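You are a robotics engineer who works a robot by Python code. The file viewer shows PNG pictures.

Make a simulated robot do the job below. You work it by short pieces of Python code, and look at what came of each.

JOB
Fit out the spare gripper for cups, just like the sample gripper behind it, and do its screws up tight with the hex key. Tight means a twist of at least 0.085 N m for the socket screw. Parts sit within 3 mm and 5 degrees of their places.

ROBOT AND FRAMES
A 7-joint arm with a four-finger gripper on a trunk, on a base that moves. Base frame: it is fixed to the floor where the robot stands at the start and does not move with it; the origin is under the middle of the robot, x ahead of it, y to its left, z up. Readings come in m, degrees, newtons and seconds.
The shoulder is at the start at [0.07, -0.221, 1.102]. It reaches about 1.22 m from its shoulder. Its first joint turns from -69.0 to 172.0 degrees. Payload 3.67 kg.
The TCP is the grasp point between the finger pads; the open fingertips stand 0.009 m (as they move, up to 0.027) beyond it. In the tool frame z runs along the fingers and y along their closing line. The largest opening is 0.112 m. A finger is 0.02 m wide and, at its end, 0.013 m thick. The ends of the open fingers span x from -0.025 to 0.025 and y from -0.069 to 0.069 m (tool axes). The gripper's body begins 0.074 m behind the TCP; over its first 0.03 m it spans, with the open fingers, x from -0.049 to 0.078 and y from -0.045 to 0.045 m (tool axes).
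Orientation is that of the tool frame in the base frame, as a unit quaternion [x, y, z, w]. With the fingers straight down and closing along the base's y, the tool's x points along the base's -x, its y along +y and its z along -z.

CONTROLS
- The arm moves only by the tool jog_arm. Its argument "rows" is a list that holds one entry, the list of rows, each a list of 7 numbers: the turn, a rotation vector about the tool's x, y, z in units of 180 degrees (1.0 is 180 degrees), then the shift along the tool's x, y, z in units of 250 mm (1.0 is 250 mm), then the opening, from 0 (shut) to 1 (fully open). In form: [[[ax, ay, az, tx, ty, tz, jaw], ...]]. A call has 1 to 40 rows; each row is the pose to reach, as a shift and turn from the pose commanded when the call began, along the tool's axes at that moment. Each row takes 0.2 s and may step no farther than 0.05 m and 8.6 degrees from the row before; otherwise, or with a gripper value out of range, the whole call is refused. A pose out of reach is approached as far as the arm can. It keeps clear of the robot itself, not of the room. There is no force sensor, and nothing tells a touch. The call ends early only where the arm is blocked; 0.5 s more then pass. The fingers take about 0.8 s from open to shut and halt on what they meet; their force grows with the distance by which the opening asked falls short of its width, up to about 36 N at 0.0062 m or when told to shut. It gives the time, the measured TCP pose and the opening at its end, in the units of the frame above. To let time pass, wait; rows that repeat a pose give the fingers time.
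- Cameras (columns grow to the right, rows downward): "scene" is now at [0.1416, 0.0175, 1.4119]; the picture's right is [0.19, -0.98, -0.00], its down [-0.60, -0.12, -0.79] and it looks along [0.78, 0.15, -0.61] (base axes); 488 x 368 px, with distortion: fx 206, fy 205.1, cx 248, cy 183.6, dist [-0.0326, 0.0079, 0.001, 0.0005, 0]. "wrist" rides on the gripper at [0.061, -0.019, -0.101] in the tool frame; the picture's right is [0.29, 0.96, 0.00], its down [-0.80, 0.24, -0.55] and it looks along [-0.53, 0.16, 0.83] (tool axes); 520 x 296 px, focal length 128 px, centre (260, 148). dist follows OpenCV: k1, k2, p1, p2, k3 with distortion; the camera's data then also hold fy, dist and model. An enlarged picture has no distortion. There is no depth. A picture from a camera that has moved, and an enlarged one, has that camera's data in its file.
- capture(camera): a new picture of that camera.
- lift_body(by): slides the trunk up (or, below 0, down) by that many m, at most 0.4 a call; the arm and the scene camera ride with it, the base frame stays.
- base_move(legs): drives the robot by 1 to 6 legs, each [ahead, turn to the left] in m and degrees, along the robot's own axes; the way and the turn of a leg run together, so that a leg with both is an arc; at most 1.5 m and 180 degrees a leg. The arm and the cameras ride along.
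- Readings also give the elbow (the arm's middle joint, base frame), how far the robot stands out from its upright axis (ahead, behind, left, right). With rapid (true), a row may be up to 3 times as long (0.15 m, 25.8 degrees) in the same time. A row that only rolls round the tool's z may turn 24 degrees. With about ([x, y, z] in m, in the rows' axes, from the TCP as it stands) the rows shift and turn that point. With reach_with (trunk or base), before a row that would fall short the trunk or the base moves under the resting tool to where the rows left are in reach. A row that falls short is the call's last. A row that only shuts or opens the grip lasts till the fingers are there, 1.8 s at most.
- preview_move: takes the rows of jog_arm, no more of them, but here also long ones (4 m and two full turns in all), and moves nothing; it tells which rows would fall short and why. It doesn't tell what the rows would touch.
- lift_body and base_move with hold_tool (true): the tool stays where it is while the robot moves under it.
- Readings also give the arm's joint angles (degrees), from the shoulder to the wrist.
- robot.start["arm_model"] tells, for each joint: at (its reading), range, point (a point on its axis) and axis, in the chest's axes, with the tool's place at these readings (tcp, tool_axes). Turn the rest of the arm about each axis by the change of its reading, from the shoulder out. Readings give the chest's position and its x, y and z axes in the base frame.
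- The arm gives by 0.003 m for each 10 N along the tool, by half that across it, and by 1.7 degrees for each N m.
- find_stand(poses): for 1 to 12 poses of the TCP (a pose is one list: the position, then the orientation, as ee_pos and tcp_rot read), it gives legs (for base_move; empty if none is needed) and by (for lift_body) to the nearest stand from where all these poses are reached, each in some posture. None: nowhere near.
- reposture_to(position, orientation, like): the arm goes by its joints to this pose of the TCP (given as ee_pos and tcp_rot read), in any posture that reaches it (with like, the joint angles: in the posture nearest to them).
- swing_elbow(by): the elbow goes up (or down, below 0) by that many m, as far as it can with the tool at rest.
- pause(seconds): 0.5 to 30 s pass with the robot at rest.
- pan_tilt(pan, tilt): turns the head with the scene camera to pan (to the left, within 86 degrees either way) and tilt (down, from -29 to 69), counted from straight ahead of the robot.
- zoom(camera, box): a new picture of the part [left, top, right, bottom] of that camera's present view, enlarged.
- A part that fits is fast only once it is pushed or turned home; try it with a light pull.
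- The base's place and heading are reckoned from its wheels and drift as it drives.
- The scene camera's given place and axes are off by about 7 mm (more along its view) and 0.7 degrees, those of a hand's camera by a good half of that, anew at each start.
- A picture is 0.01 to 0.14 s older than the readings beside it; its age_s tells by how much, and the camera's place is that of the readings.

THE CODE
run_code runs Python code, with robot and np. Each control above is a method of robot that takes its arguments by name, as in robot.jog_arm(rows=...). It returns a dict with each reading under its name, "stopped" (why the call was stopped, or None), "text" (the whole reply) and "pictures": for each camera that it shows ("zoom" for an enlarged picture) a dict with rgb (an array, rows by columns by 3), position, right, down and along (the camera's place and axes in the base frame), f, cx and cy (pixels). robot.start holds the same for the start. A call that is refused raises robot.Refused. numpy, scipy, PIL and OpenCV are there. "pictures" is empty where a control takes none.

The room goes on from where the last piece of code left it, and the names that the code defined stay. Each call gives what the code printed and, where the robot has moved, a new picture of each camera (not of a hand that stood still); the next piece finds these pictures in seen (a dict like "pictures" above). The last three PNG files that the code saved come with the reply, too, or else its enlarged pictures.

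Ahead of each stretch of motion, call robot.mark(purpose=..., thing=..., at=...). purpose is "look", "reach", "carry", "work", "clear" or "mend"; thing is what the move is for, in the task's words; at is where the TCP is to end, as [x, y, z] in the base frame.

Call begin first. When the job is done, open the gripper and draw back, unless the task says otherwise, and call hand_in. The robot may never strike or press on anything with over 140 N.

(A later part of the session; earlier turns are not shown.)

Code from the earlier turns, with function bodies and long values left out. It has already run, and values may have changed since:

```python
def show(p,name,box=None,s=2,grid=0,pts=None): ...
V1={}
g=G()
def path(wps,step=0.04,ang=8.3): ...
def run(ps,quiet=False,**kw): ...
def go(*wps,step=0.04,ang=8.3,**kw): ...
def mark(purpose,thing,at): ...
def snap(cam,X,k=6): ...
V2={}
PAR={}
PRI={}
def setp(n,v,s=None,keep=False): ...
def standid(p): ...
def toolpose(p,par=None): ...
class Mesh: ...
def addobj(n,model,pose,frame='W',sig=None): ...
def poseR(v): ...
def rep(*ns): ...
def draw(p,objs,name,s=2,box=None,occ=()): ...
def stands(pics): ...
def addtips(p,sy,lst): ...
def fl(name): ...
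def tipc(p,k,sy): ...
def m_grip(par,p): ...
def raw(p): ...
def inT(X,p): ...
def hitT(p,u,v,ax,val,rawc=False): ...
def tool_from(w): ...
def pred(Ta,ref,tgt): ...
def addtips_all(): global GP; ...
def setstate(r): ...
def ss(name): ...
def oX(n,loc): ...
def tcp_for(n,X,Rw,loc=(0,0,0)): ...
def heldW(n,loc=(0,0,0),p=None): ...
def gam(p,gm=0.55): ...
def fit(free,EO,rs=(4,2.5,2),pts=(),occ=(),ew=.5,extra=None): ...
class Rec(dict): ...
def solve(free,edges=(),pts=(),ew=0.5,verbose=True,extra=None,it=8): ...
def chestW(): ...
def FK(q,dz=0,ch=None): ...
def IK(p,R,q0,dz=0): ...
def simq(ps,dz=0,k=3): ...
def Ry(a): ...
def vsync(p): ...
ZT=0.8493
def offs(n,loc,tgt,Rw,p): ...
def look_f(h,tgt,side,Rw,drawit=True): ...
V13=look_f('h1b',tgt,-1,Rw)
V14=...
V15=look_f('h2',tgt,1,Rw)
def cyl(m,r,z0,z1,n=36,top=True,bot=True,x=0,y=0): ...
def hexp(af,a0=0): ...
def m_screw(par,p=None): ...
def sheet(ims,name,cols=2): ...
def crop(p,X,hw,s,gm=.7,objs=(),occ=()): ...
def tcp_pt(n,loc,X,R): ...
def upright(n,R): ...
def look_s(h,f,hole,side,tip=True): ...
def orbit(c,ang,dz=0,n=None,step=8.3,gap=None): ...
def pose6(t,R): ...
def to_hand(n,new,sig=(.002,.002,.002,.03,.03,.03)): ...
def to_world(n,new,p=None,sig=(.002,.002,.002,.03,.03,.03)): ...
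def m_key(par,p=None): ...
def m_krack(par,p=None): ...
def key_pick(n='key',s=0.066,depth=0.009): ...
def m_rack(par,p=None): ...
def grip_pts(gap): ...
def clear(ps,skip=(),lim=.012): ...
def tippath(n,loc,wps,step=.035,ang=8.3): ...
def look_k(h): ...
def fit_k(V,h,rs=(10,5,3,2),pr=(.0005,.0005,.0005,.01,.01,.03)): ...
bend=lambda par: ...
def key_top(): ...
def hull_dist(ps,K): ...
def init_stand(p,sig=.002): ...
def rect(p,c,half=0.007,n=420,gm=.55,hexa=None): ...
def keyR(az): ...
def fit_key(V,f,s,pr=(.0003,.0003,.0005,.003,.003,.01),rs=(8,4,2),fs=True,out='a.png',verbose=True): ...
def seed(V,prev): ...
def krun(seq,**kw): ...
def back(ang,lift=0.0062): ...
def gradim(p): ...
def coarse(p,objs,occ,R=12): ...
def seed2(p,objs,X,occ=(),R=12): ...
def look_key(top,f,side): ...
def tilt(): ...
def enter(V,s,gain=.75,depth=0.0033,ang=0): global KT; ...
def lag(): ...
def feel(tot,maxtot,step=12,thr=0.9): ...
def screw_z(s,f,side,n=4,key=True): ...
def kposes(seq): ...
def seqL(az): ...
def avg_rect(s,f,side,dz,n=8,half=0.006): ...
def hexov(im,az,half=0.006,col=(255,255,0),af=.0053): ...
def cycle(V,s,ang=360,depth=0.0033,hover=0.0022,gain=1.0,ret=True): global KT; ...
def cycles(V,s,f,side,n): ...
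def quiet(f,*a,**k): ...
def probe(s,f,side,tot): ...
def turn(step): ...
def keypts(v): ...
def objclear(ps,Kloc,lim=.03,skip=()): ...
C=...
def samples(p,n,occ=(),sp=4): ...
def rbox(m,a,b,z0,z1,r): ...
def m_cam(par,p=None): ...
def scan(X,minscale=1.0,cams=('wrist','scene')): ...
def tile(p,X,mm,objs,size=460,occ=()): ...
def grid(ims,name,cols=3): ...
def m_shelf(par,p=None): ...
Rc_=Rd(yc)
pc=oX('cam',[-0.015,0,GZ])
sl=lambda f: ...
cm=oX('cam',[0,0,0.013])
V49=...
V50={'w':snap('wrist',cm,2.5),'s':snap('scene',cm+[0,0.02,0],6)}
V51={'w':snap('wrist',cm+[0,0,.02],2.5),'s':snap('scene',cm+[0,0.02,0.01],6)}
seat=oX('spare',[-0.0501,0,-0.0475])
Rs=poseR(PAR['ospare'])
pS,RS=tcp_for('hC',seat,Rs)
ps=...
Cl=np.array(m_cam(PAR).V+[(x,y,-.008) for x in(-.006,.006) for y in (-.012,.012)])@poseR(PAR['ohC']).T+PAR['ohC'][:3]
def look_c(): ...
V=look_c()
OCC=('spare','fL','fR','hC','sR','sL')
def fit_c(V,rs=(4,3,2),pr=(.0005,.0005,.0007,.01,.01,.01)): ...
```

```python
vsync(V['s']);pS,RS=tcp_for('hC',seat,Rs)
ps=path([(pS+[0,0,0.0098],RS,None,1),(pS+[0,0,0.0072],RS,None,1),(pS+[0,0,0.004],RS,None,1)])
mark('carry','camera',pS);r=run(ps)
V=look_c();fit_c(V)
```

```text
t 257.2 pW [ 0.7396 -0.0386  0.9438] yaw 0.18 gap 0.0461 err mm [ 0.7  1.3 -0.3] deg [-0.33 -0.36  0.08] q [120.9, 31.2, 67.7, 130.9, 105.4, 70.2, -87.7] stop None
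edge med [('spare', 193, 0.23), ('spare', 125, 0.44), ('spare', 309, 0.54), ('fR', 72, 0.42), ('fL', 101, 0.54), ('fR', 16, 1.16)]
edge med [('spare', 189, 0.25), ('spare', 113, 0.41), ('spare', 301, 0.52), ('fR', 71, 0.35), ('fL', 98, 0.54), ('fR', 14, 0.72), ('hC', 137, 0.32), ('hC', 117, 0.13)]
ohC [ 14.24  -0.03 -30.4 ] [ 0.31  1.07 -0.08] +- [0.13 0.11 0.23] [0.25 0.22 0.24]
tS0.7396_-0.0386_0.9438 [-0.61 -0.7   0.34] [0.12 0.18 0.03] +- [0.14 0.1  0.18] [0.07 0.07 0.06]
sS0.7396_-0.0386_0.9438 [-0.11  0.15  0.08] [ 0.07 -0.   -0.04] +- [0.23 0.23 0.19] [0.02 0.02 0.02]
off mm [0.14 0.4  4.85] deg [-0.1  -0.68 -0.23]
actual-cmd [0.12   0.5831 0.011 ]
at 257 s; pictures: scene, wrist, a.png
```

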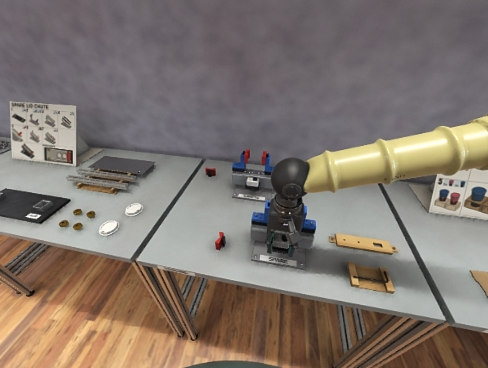

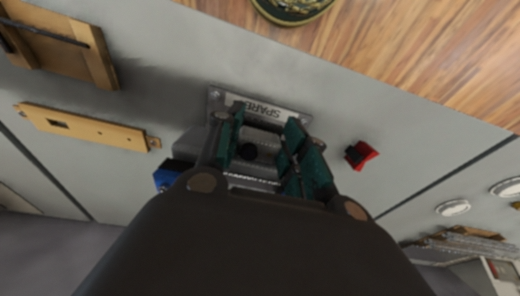

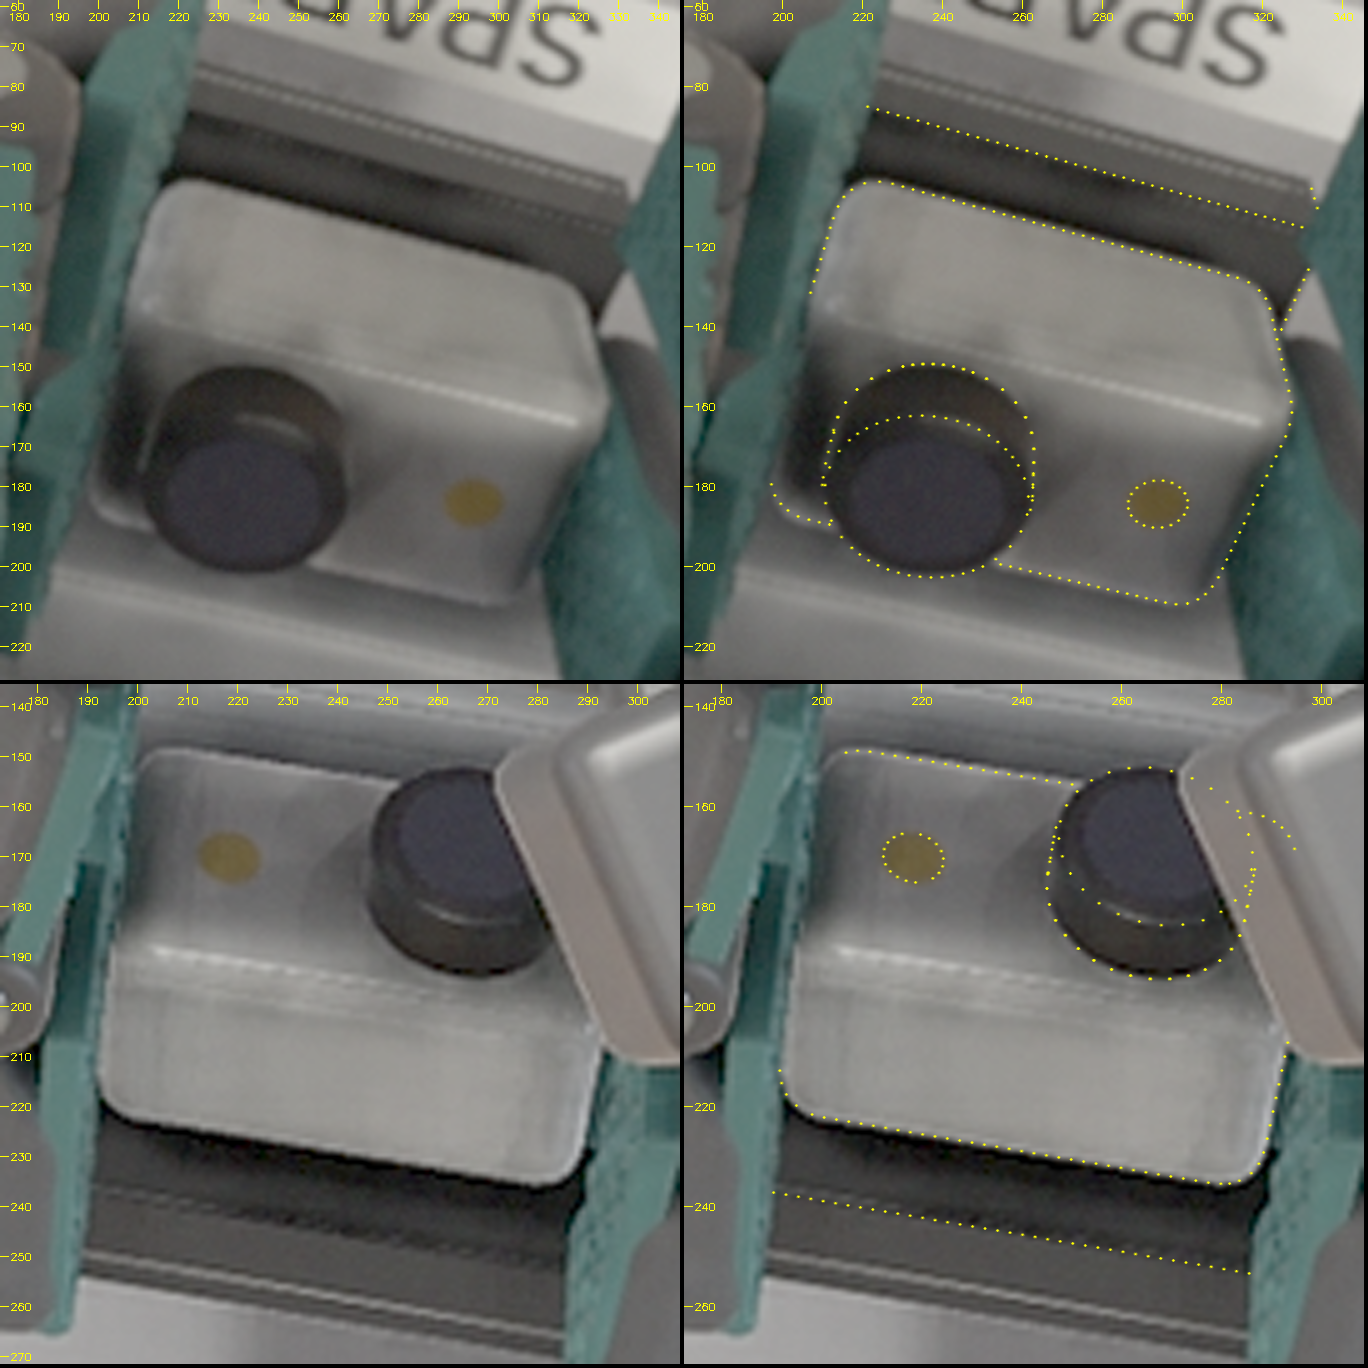

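```python
vsync(V['s']);zc0=g.cp[2]
pseat=g.cp+[0,-0.0003,-0.0046]
mark('work','camera',pseat)
r=go((pseat+[0,0,0.001],None,None,1),(pseat-[0,0,0.004],None,None,2))
V=look_c();PAR['t'+standid(V['s'])][:3]=0;fit_c(V)
```

```text
t 258.0 pW [ 0.737  -0.0403  0.9394] yaw 0.20 gap 0.0461 err mm [-1.9 -0.7  3.9] deg [0.25 0.02 0.01] q [120.5, 31.2, 67.4, 130.9, 104.9, 69.8, -87.6] stop None
edge med [('spare', 147, 0.35), ('spare', 96, 0.88), ('spare', 316, 0.59), ('fR', 70, 0.51), ('fL', 100, 0.49), ('fR', 8, 1.77)]
edge med [('spare', 130, 0.19), ('spare', 82, 0.58), ('spare', 305, 0.46), ('fR', 69, 0.41), ('fL', 98, 0.58), ('fR', 2, 0.61), ('hC', 138, 0.29), ('hC', 51, 0.72)]
ohC [ 14.33  -0.02 -29.95] [0.51 1.09 0.06] +- [0.14 0.12 0.24] [0.26 0.27 0.27]
tS0.7370_-0.0403_0.9394 [-0.17  1.16  0.16] [0.03 0.09 0.05] +- [0.16 0.11 0.18] [0.07 0.1  0.06]
sS0.7370_-0.0403_0.9394 [-0.11  0.09  0.09] [ 0.05 -0.01 -0.03] +- [0.23 0.23 0.19] [0.02 0.02 0.02]
off mm [-1.97  0.81  0.7 ] deg [ 0.37 -0.54 -0.03]
actual-cmd [-2.1109  0.4763  4.0173]
at 258 s; pictures: scene, wrist, a.png
```

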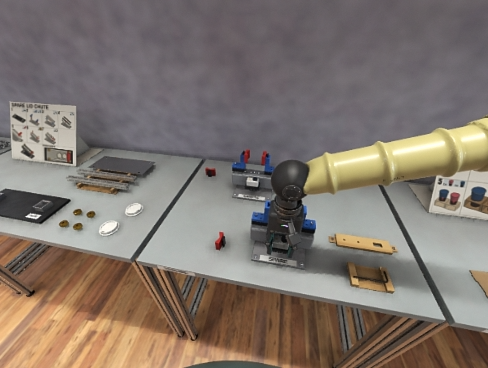

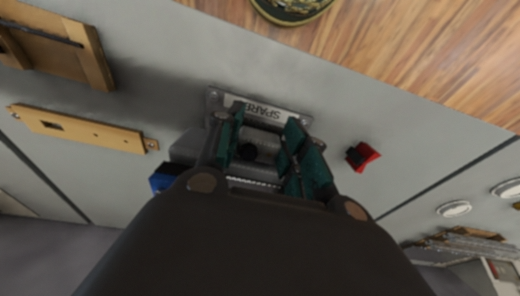

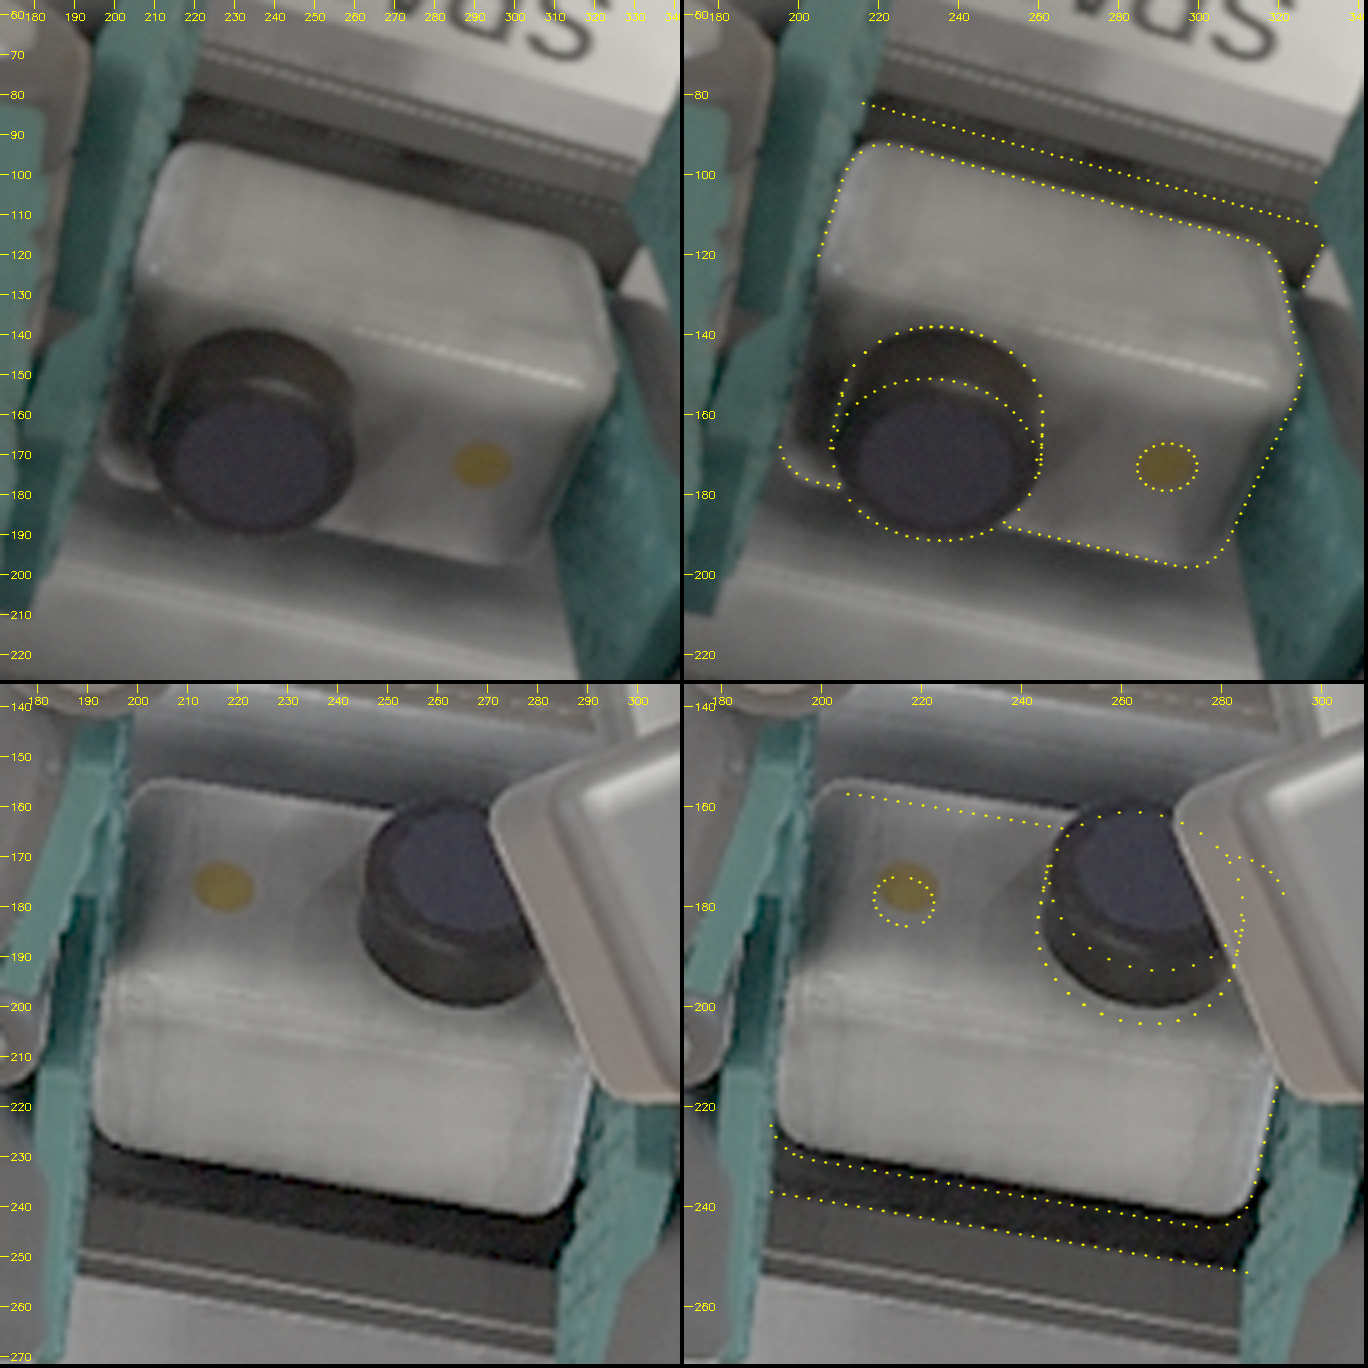

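```python
n='t'+standid(V['s']);PAR[n][:3]=[0.0018,0.0008,0];PRI[n][0][:3]=PAR[n][:3]
fit_c(V,rs=(2,1.5))
addobj('shP',m_shelf,PAR['ospare'].copy(),'W',[.002,.002,.002,.001,.001,.001])
def cam_h(p,sh='shP',ref='spare'):
    """height of the camera over its nominal seat, from one scene picture, taking u and v as the socket's"""
    s0=oX(ref,[-0.0501,0,-0.0475]);addobj('cT',m_cam,[*s0,0,0,PAR['o'+ref][5]],'W',[1e-5,.001,.003,.0001,.0001,.0001])
    addobj(sh,m_shelf,PAR['o'+ref].copy(),'W',[1e-5,.001,.002,.0001,.0001,.0001])
    ED=quiet(fit,['ocT','o'+sh],[(p,'cT'),(p,sh)],rs=(3,2,1.5),occ=('cT',))
    return np.round((PAR['ocT'][2]-s0[2]-(PAR['o'+sh][2]-PAR['o'+ref][2]))*1e3,2),np.round((PAR['o'+sh][2]-PAR['o'+ref][2])*1e3,2)
print(cam_h(V['s']),[cam_h(p,'shS2','sample') for p in (C['ss'],V14['s'],V1['back'])])
```

```text
edge med [('spare', 178, 0.26), ('spare', 114, 0.39), ('spare', 307, 0.56), ('fR', 70, 0.48), ('fL', 98, 0.49), ('fR', 9, 0.43)]
edge med [('spare', 178, 0.27), ('spare', 113, 0.39), ('spare', 308, 0.56), ('fR', 71, 0.47), ('fL', 98, 0.49), ('fR', 9, 0.45), ('hC', 139, 0.29), ('hC', 117, 0.19)]
ohC [ 14.25  -0.09 -29.87] [0.45 1.14 0.09] +- [0.14 0.11 0.23] [0.25 0.22 0.23]
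tS0.7370_-0.0403_0.9394 [ 1.94  1.11 -0.23] [-0.    0.15  0.01] +- [0.14 0.1  0.18] [0.07 0.08 0.06]
sS0.7370_-0.0403_0.9394 [ 0.05  0.09 -0.04] [ 0.06 -0.01 -0.03] +- [0.23 0.23 0.19] [0.02 0.02 0.02]
off mm [0.01 0.65 0.36] deg [ 0.28 -0.44 -0.04]
actual-cmd [-0.0038  0.4298  3.626 ]
(np.float64(0.16), np.float64(-0.1)) [(np.float64(-0.49), np.float64(-0.86)), (np.float64(-0.46), np.float64(-0.9)), (np.float64(-0.52), np.float64(-0.85))]
at 258 s; pictures: a.png
```

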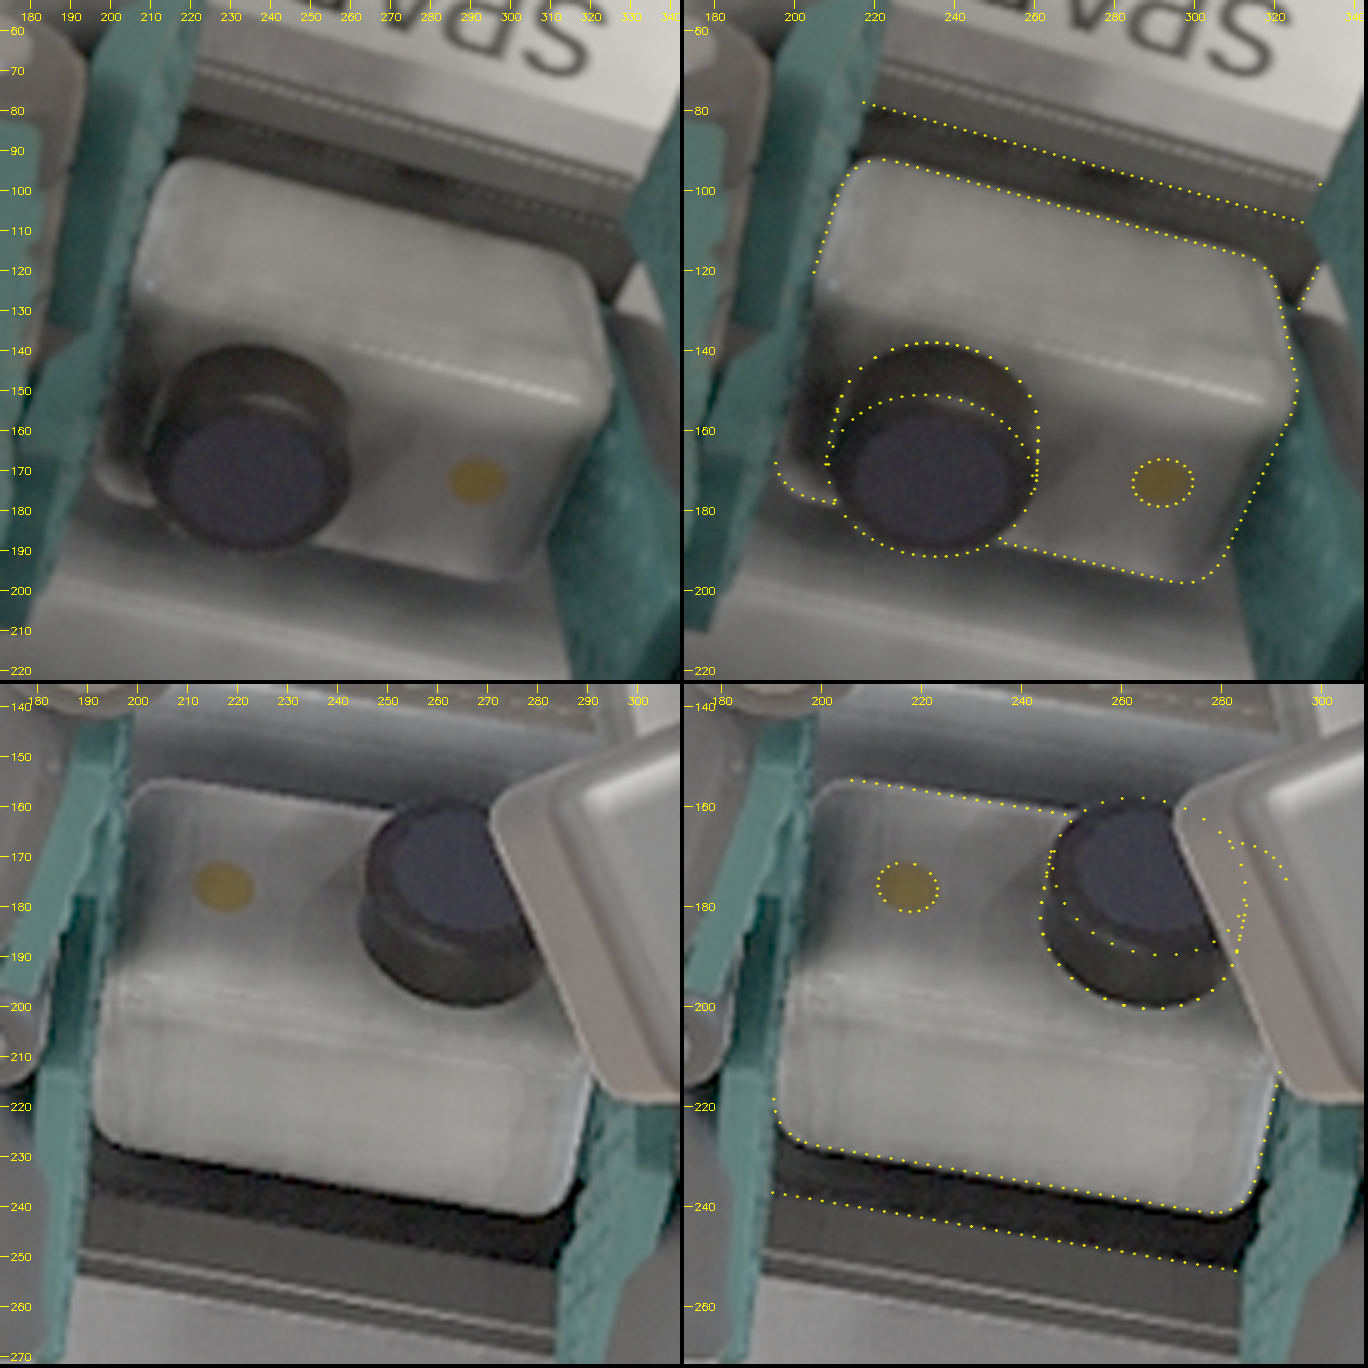

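```python
h0=cam_h(V['s'])[0];zact=toolpose(V['s'])[0][2]
mark('work','camera',[g.cp[0],g.cp[1],zact])
r=go(([g.cp[0],g.cp[1],zact+0.002],None,None,2))
V=look_c();n='t'+standid(V['s']);PAR[n][:3]=(g.cp-[0,0,.001]-V['s']['tp']);PRI[n][0][:3]=PAR[n][:3]
fit_c(V,rs=(3,2,1.5));print(h0,cam_h(V['s']))
```

```text
t 258.6 pW [ 0.7375 -0.0393  0.9401] yaw 0.18 gap 0.0461 err mm [-1.5  0.3 -1.1] deg [ 0.27  0.22 -0.01] q [120.5, 31.2, 67.4, 130.9, 105.1, 69.8, -87.7] stop None
edge med [('spare', 175, 0.21), ('spare', 112, 0.34), ('spare', 306, 0.53), ('fR', 71, 0.43), ('fL', 97, 0.54), ('fR', 9, 0.44)]
edge med [('spare', 175, 0.21), ('spare', 111, 0.34), ('spare', 305, 0.54), ('fR', 71, 0.44), ('fL', 97, 0.51), ('fR', 9, 0.48), ('hC', 144, 0.3), ('hC', 118, 0.22)]
ohC [ 14.18  -0.08 -29.87] [0.52 1.67 0.05] +- [0.13 0.11 0.22] [0.25 0.22 0.24]
tS0.7375_-0.0393_0.9401 [ 1.7   0.05 -1.02] [-0.    0.08  0.01] +- [0.14 0.1  0.18] [0.07 0.07 0.06]
sS0.7375_-0.0393_0.9401 [-0.08  0.13  0.15] [ 0.07 -0.   -0.04] +- [0.23 0.23 0.19] [0.02 0.02 0.02]
off mm [0.02 0.64 0.21] deg [ 0.37  0.22 -0.09]
actual-cmd [ 0.2434  0.3837 -2.1091]
0.16 (np.float64(0.67), np.float64(-0.32))
at 259 s; pictures: scene, wrist, a.png
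```

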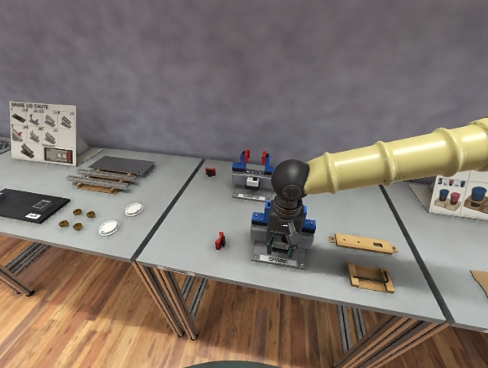

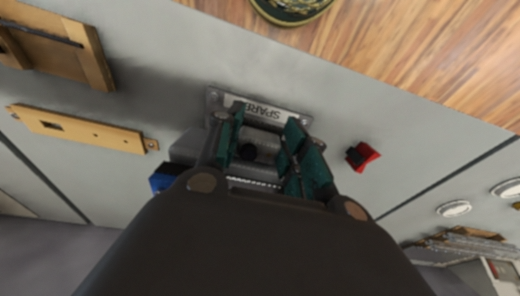

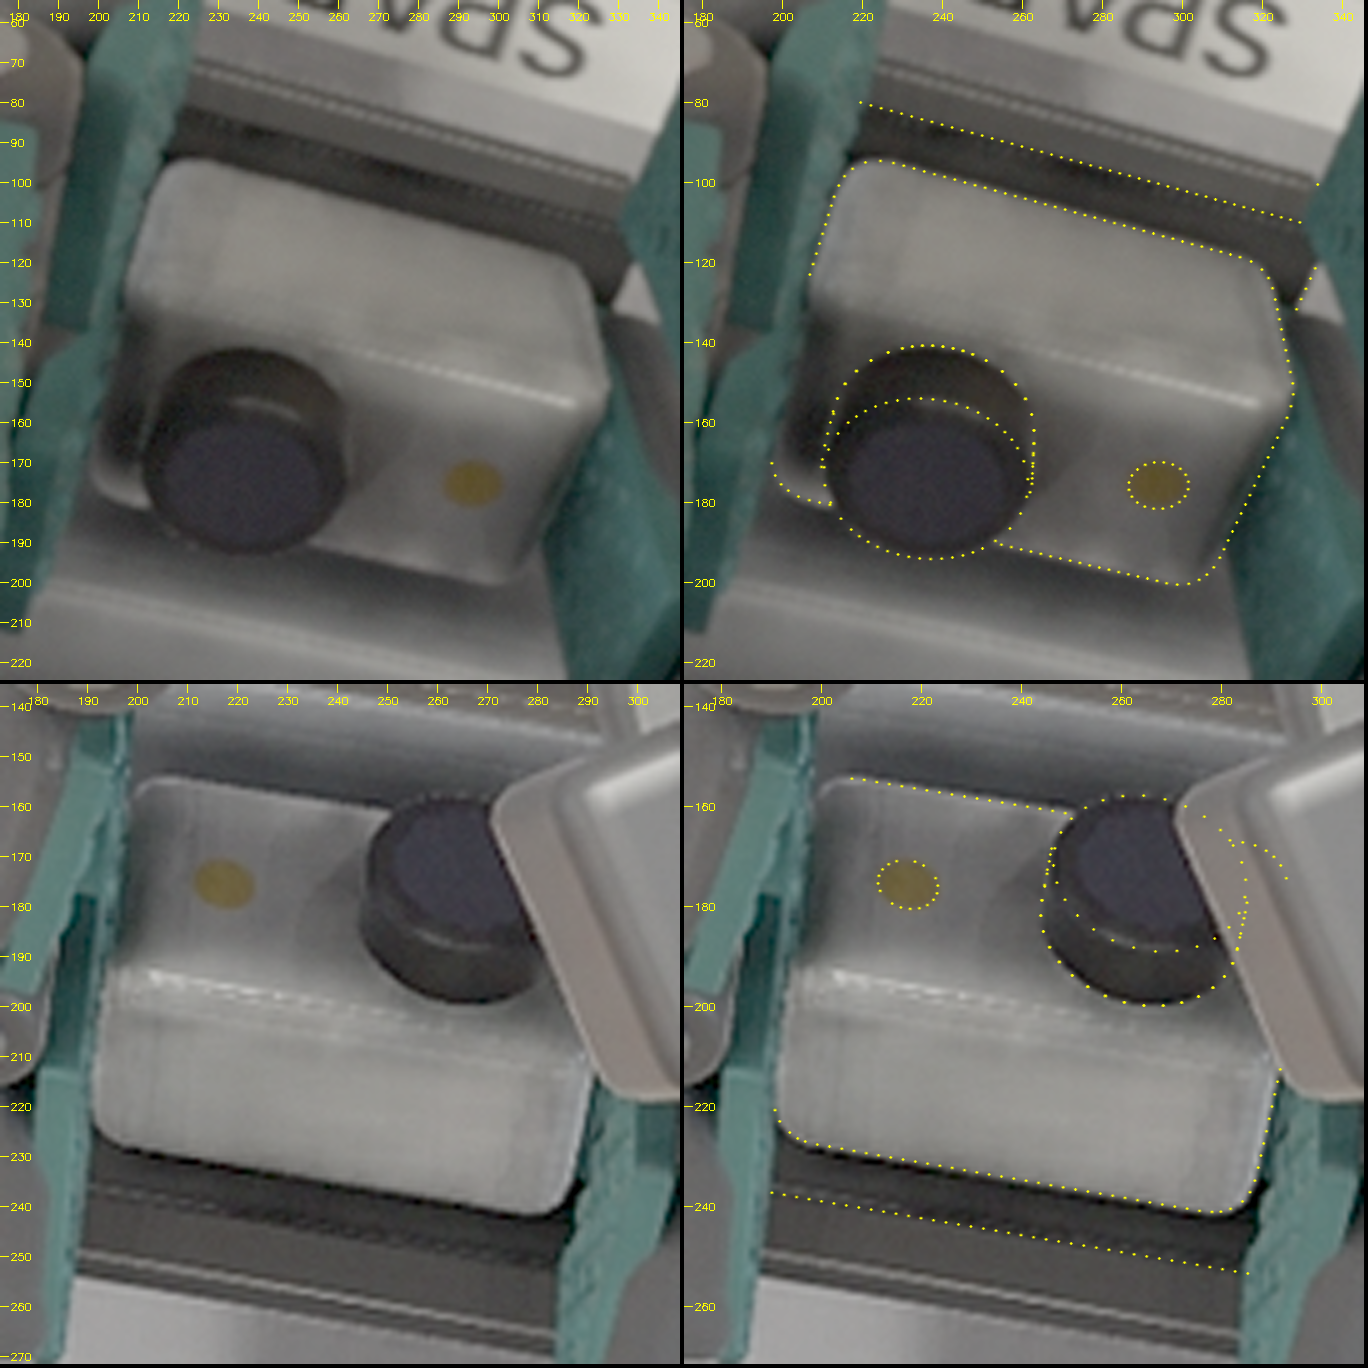

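```python
p1c=np.array([0.765,0.147,0.867]);p2c=np.array([1.135,0.31,0.867])
D={'w1':snap('wrist',p1c,6),'s1':snap('scene',p1c,6),'s2':snap('scene',p2c,6),'sS':snap('scene',oX('sample',[0,0,0.04]),6)}
for X,ms in ((p1c,1.5),(p2c,1.0),(oX('sample',[0,0.036,0.055]),1.3),(oX('sample',[0,-0.036,0.055]),1.3)):
    for o in scan(X,ms): print(o)
    print()
sheet([crop(D['w1'],p1c,116,3,gm=.55),crop(D['s1'],p1c,58,6,gm=.55),crop(D['s2'],p2c,44,8,gm=.55),crop(D['sS'],oX('sample',[0,0,0.04]),116,3,gm=.55)],'a.png')
```

```text
('V1', 'mid', 'scene', np.float64(1.86), [-389, -161, 552], True)
('V2', 'pad', 'wrist', np.float64(2.17), [24, 135, 337], True)
('V12', 'w2', 'wrist', np.float64(3.32), [101, -216, 254], True)
('V13', 'w2', 'wrist', np.float64(3.42), [99, -216, 247], True)
('V15', 'pad', 'wrist', np.float64(3.02), [102, -118, 263], True)
('V15', 'spad', 'scene', np.float64(1.85), [-390, -161, 552], True)

('V1', 'back', 'scene', np.float64(1.27), [-759, -324, 552], True)
('V2', 'pad2', 'wrist', np.float64(2.67), [-346, -28, 337], True)
('V14', 's', 'scene', np.float64(1.26), [-760, -324, 554], True)
('V14', 'pad2', 'wrist', np.float64(4.63), [-13, -53, 188], True)
('V15', 'spad2', 'scene', np.float64(1.26), [-760, -324, 552], True)
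('C', 'ws', 'wrist', np.float64(1.74), [-434, -678, 144], True)

('V1', 'back', 'scene', np.float64(1.52), [-699, -141, 408], True)
('V14', 's', 'scene', np.float64(1.51), [-700, -142, 409], True)
('V15', 'spad2', 'scene', np.float64(1.51), [-700, -142, 408], True)
('C', 'ss', 'scene', np.float64(1.52), [-700, -143, 404], True)

('V1', 'back', 'scene', np.float64(1.54), [-700, -69, 408], True)
('C', 'ss', 'scene', np.float64(1.54), [-701, -71, 404], True)
at 259 s; pictures: a.png
```

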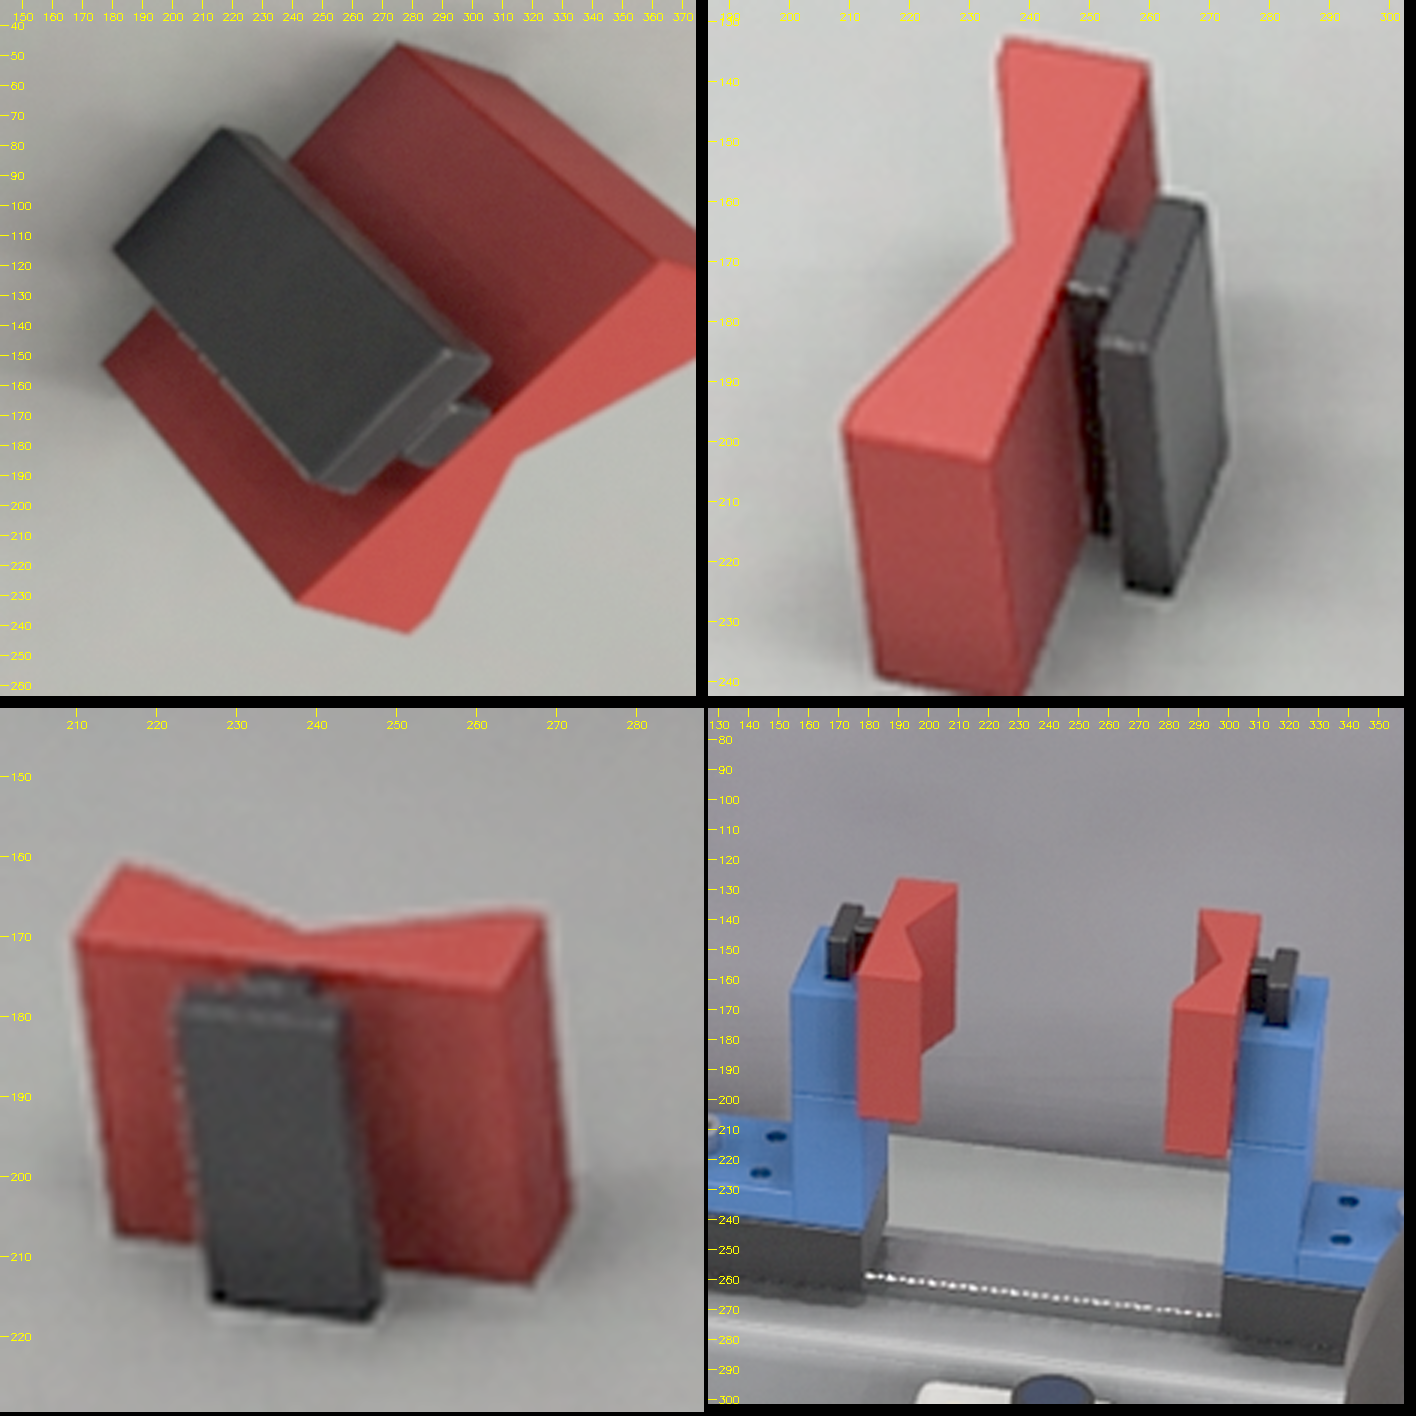

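```python
def m_pad(par,p=None):
    w,t,tc,H,nw,x0,x1,hw,z0,z1=par['dP']*1e-3;m=Mesh()
    m.prism([(0,-w),(0,w),(-t,w),(-tc,0),(-t,-w)],0,H,solid=False)
    for s in (1,-1): m.hull([(x,s*y,z) for x,y in ((0,0),(0,w),(-t,w),(-tc,0)) for z in (0,H)])
    m.box(0,x0,-nw,nw,z0,z1,skip=[('t',1),('t',3),('b',1),('b',3),('v',1),('v',2)]);m.box(x0,x1,-hw,hw,z0,z1,skip=[('t',3)])
    m.line([(x0,nw,z1),(x0,hw,z1)]);m.line([(x0,-nw,z1),(x0,-hw,z1)])
    return m
setp('dP',[21,12.5,5,36,3,5,9,8,0,35],[2,2,2,3,1,2,2,2,1,3])
addobj('p1',m_pad,[0.765,0.142,ZT,0,0,np.radians(-90)],'W',[.01,.01,.0003,.001,.001,.3])
addobj('p2',m_pad,[1.13,0.31,ZT,0,0,np.radians(180)],'W',[.01,.01,.0003,.001,.001,.3])
P1=[D['w1'],D['s1'],V2['pad'],V15['pad'],V13['w2'],V15['spad']];P2=[V14['pad2'],V2['pad2'],D['s2'],V15['spad2'],V1['back'],C['ws']]
grid([tile(p,p1c,42,['p1']) for p in P1],'a.png');grid([tile(p,p2c,42,['p2']) for p in P2],'b.png')
```

```text
at 259 s; pictures: a.png, b.png
```

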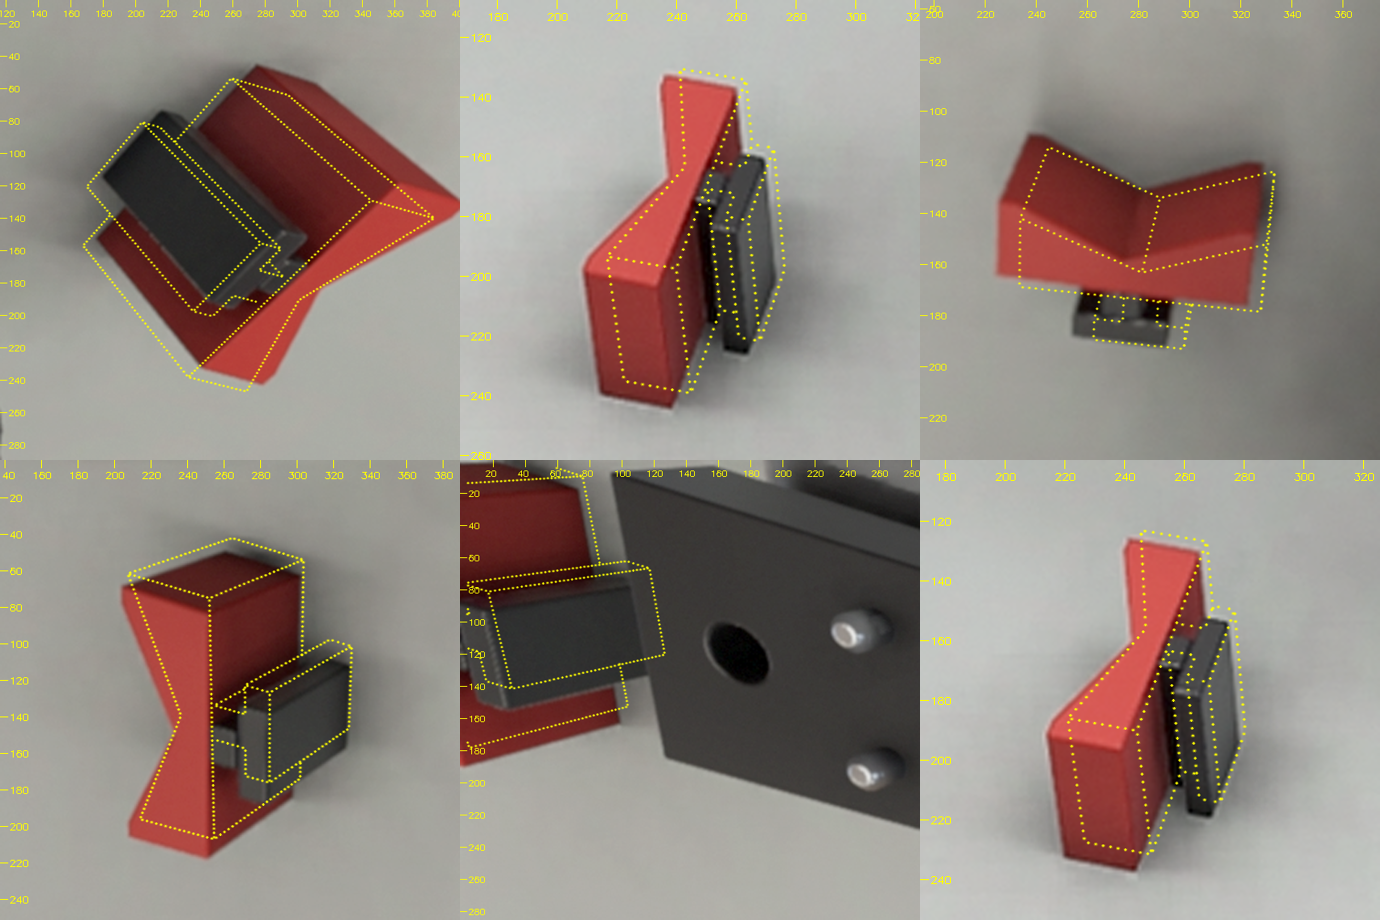

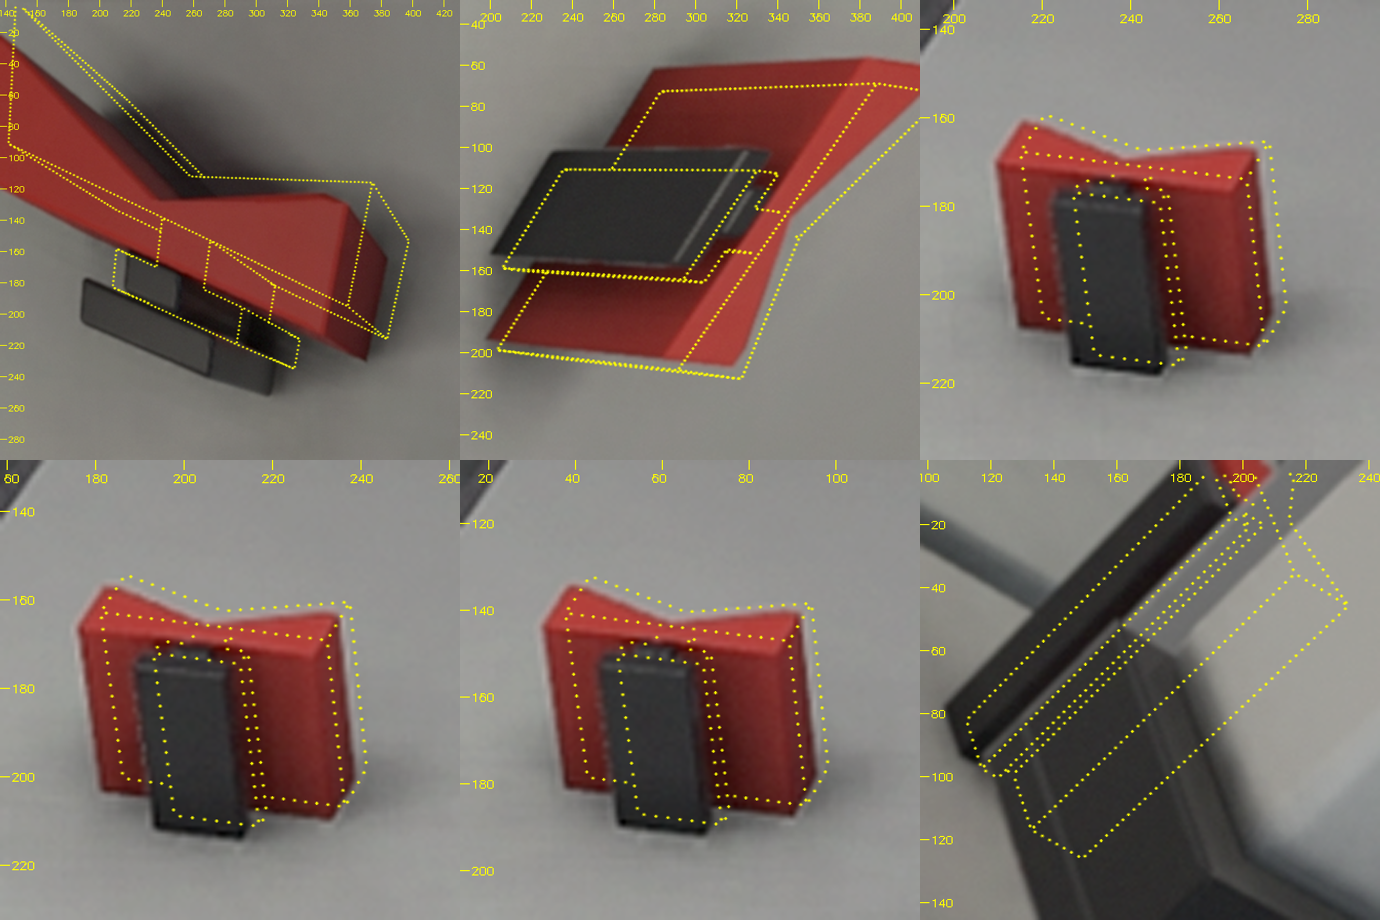

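```python
def m_pad(par,p=None):
    w,t,tc,H,nw,x0,x1,hw,z0,z1,ld=par['dP']*1e-3;m=Mesh()
    m.prism([(0,-w),(0,w),(-t,w),(-t,w-ld),(-tc,0),(-t,-w+ld),(-t,-w)],0,H,solid=False,skip=[('v',3),('v',5)])
    for s in (1,-1): m.hull([(x,s*y,z) for x,y in ((0,0),(0,w),(-t,w),(-t,w-ld),(-tc,0)) for z in (0,H)])
    m.box(0,x0,-nw,nw,z0,z1,skip=[('t',1),('t',3),('b',1),('b',3),('v',1),('v',2)]);m.box(x0,x1,-hw,hw,z0,z1,skip=[('t',3)])
    m.line([(x0,nw,z1),(x0,hw,z1)]);m.line([(x0,-nw,z1),(x0,-hw,z1)])
    return m
setp('dP',[21.5,12.8,5,36,3,5,9,8,0,35.5,2],[2,2,2,3,1,2,2,2,.5,3,1])
addobj('p1',m_pad,[0.762,0.1447,ZT,0,0,np.radians(-90)],'W',[.01,.01,.0003,.001,.001,.3])
addobj('p2',m_pad,[1.1265,0.312,ZT,0,0,np.radians(180)],'W',[.01,.01,.0003,.001,.001,.3])
P1=[D['w1'],D['s1'],V2['pad'],V15['pad'],V15['spad'],V1['mid']];P2=[V14['pad2'],V2['pad2'],D['s2'],V15['spad2'],V1['back']]
EO=[(p,'p1') for p in P1]+[(p,'p2') for p in P2]
fit(['op1','op2'],EO,rs=(8,5));
ws=list(dict.fromkeys('t'+standid(p) for p in P1+P2 if p['cam']=='wrist'));svp={k:(PAR[k].copy(),PRI[k]) for k in ws}
for k in ws: PRI[k]=(PAR[k].copy(),np.array([.0007]*3+[.002]*3))
fit(['op1','op2','dP']+ws,EO,rs=(5,3,2,1.5));rep('op1','op2','dP')
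grid([tile(p,p1c,42,['p1']) for p in P1],'a.png');grid([tile(p,p2c,42,['p2']) for p in P2],'b.png')
for k in ws: print(k,(PAR[k]-svp[k][0])[:3]*1e3);PAR[k],PRI[k]=svp[k]
```

```text
edge med [('p1', 344, 0.82), ('p1', 147, 1.0), ('p1', 145, 0.95), ('p1', 245, 1.2), ('p1', 147, 0.87), ('p1', 144, 1.06), ('p2', 325, 1.79), ('p2', 325, 0.9), ('p2', 109, 0.54), ('p2', 109, 0.52), ('p2', 111, 0.43)]
edge med [('p1', 338, 0.16), ('p1', 148, 0.68), ('p1', 147, 0.25), ('p1', 242, 0.2), ('p1', 149, 0.27), ('p1', 146, 0.28), ('p2', 355, 0.2), ('p2', 326, 0.19), ('p2', 109, 0.34), ('p2', 108, 0.32), ('p2', 110, 0.13)]
op1 [761.78 143.19 849.57] [  0.    -0.02 -91.43] +- [0.15 0.07 0.21] [0.05 0.05 0.08]
op2 [1126.02  312.03  849.16] [  0.     0.04 180.53] +- [0.3  0.14 0.22] [0.05 0.05 0.08]
dP [21.84 13.52  5.59 35.64  3.29  4.79  9.77  8.24  0.34 35.49  3.03]
tS0.7375_-0.0393_0.9401 [ 0.0414 -0.76    0.5635]
tS0.7971_0.2183_1.0992 [ 0.2289  0.163  -0.0433]
tS0.8064_0.0072_1.0261 [0.3866 0.1018 0.516 ]
tS1.0629_0.2320_0.9505 [ 0.3154 -0.915  -0.8434]
at 259 s; pictures: a.png, b.png
```

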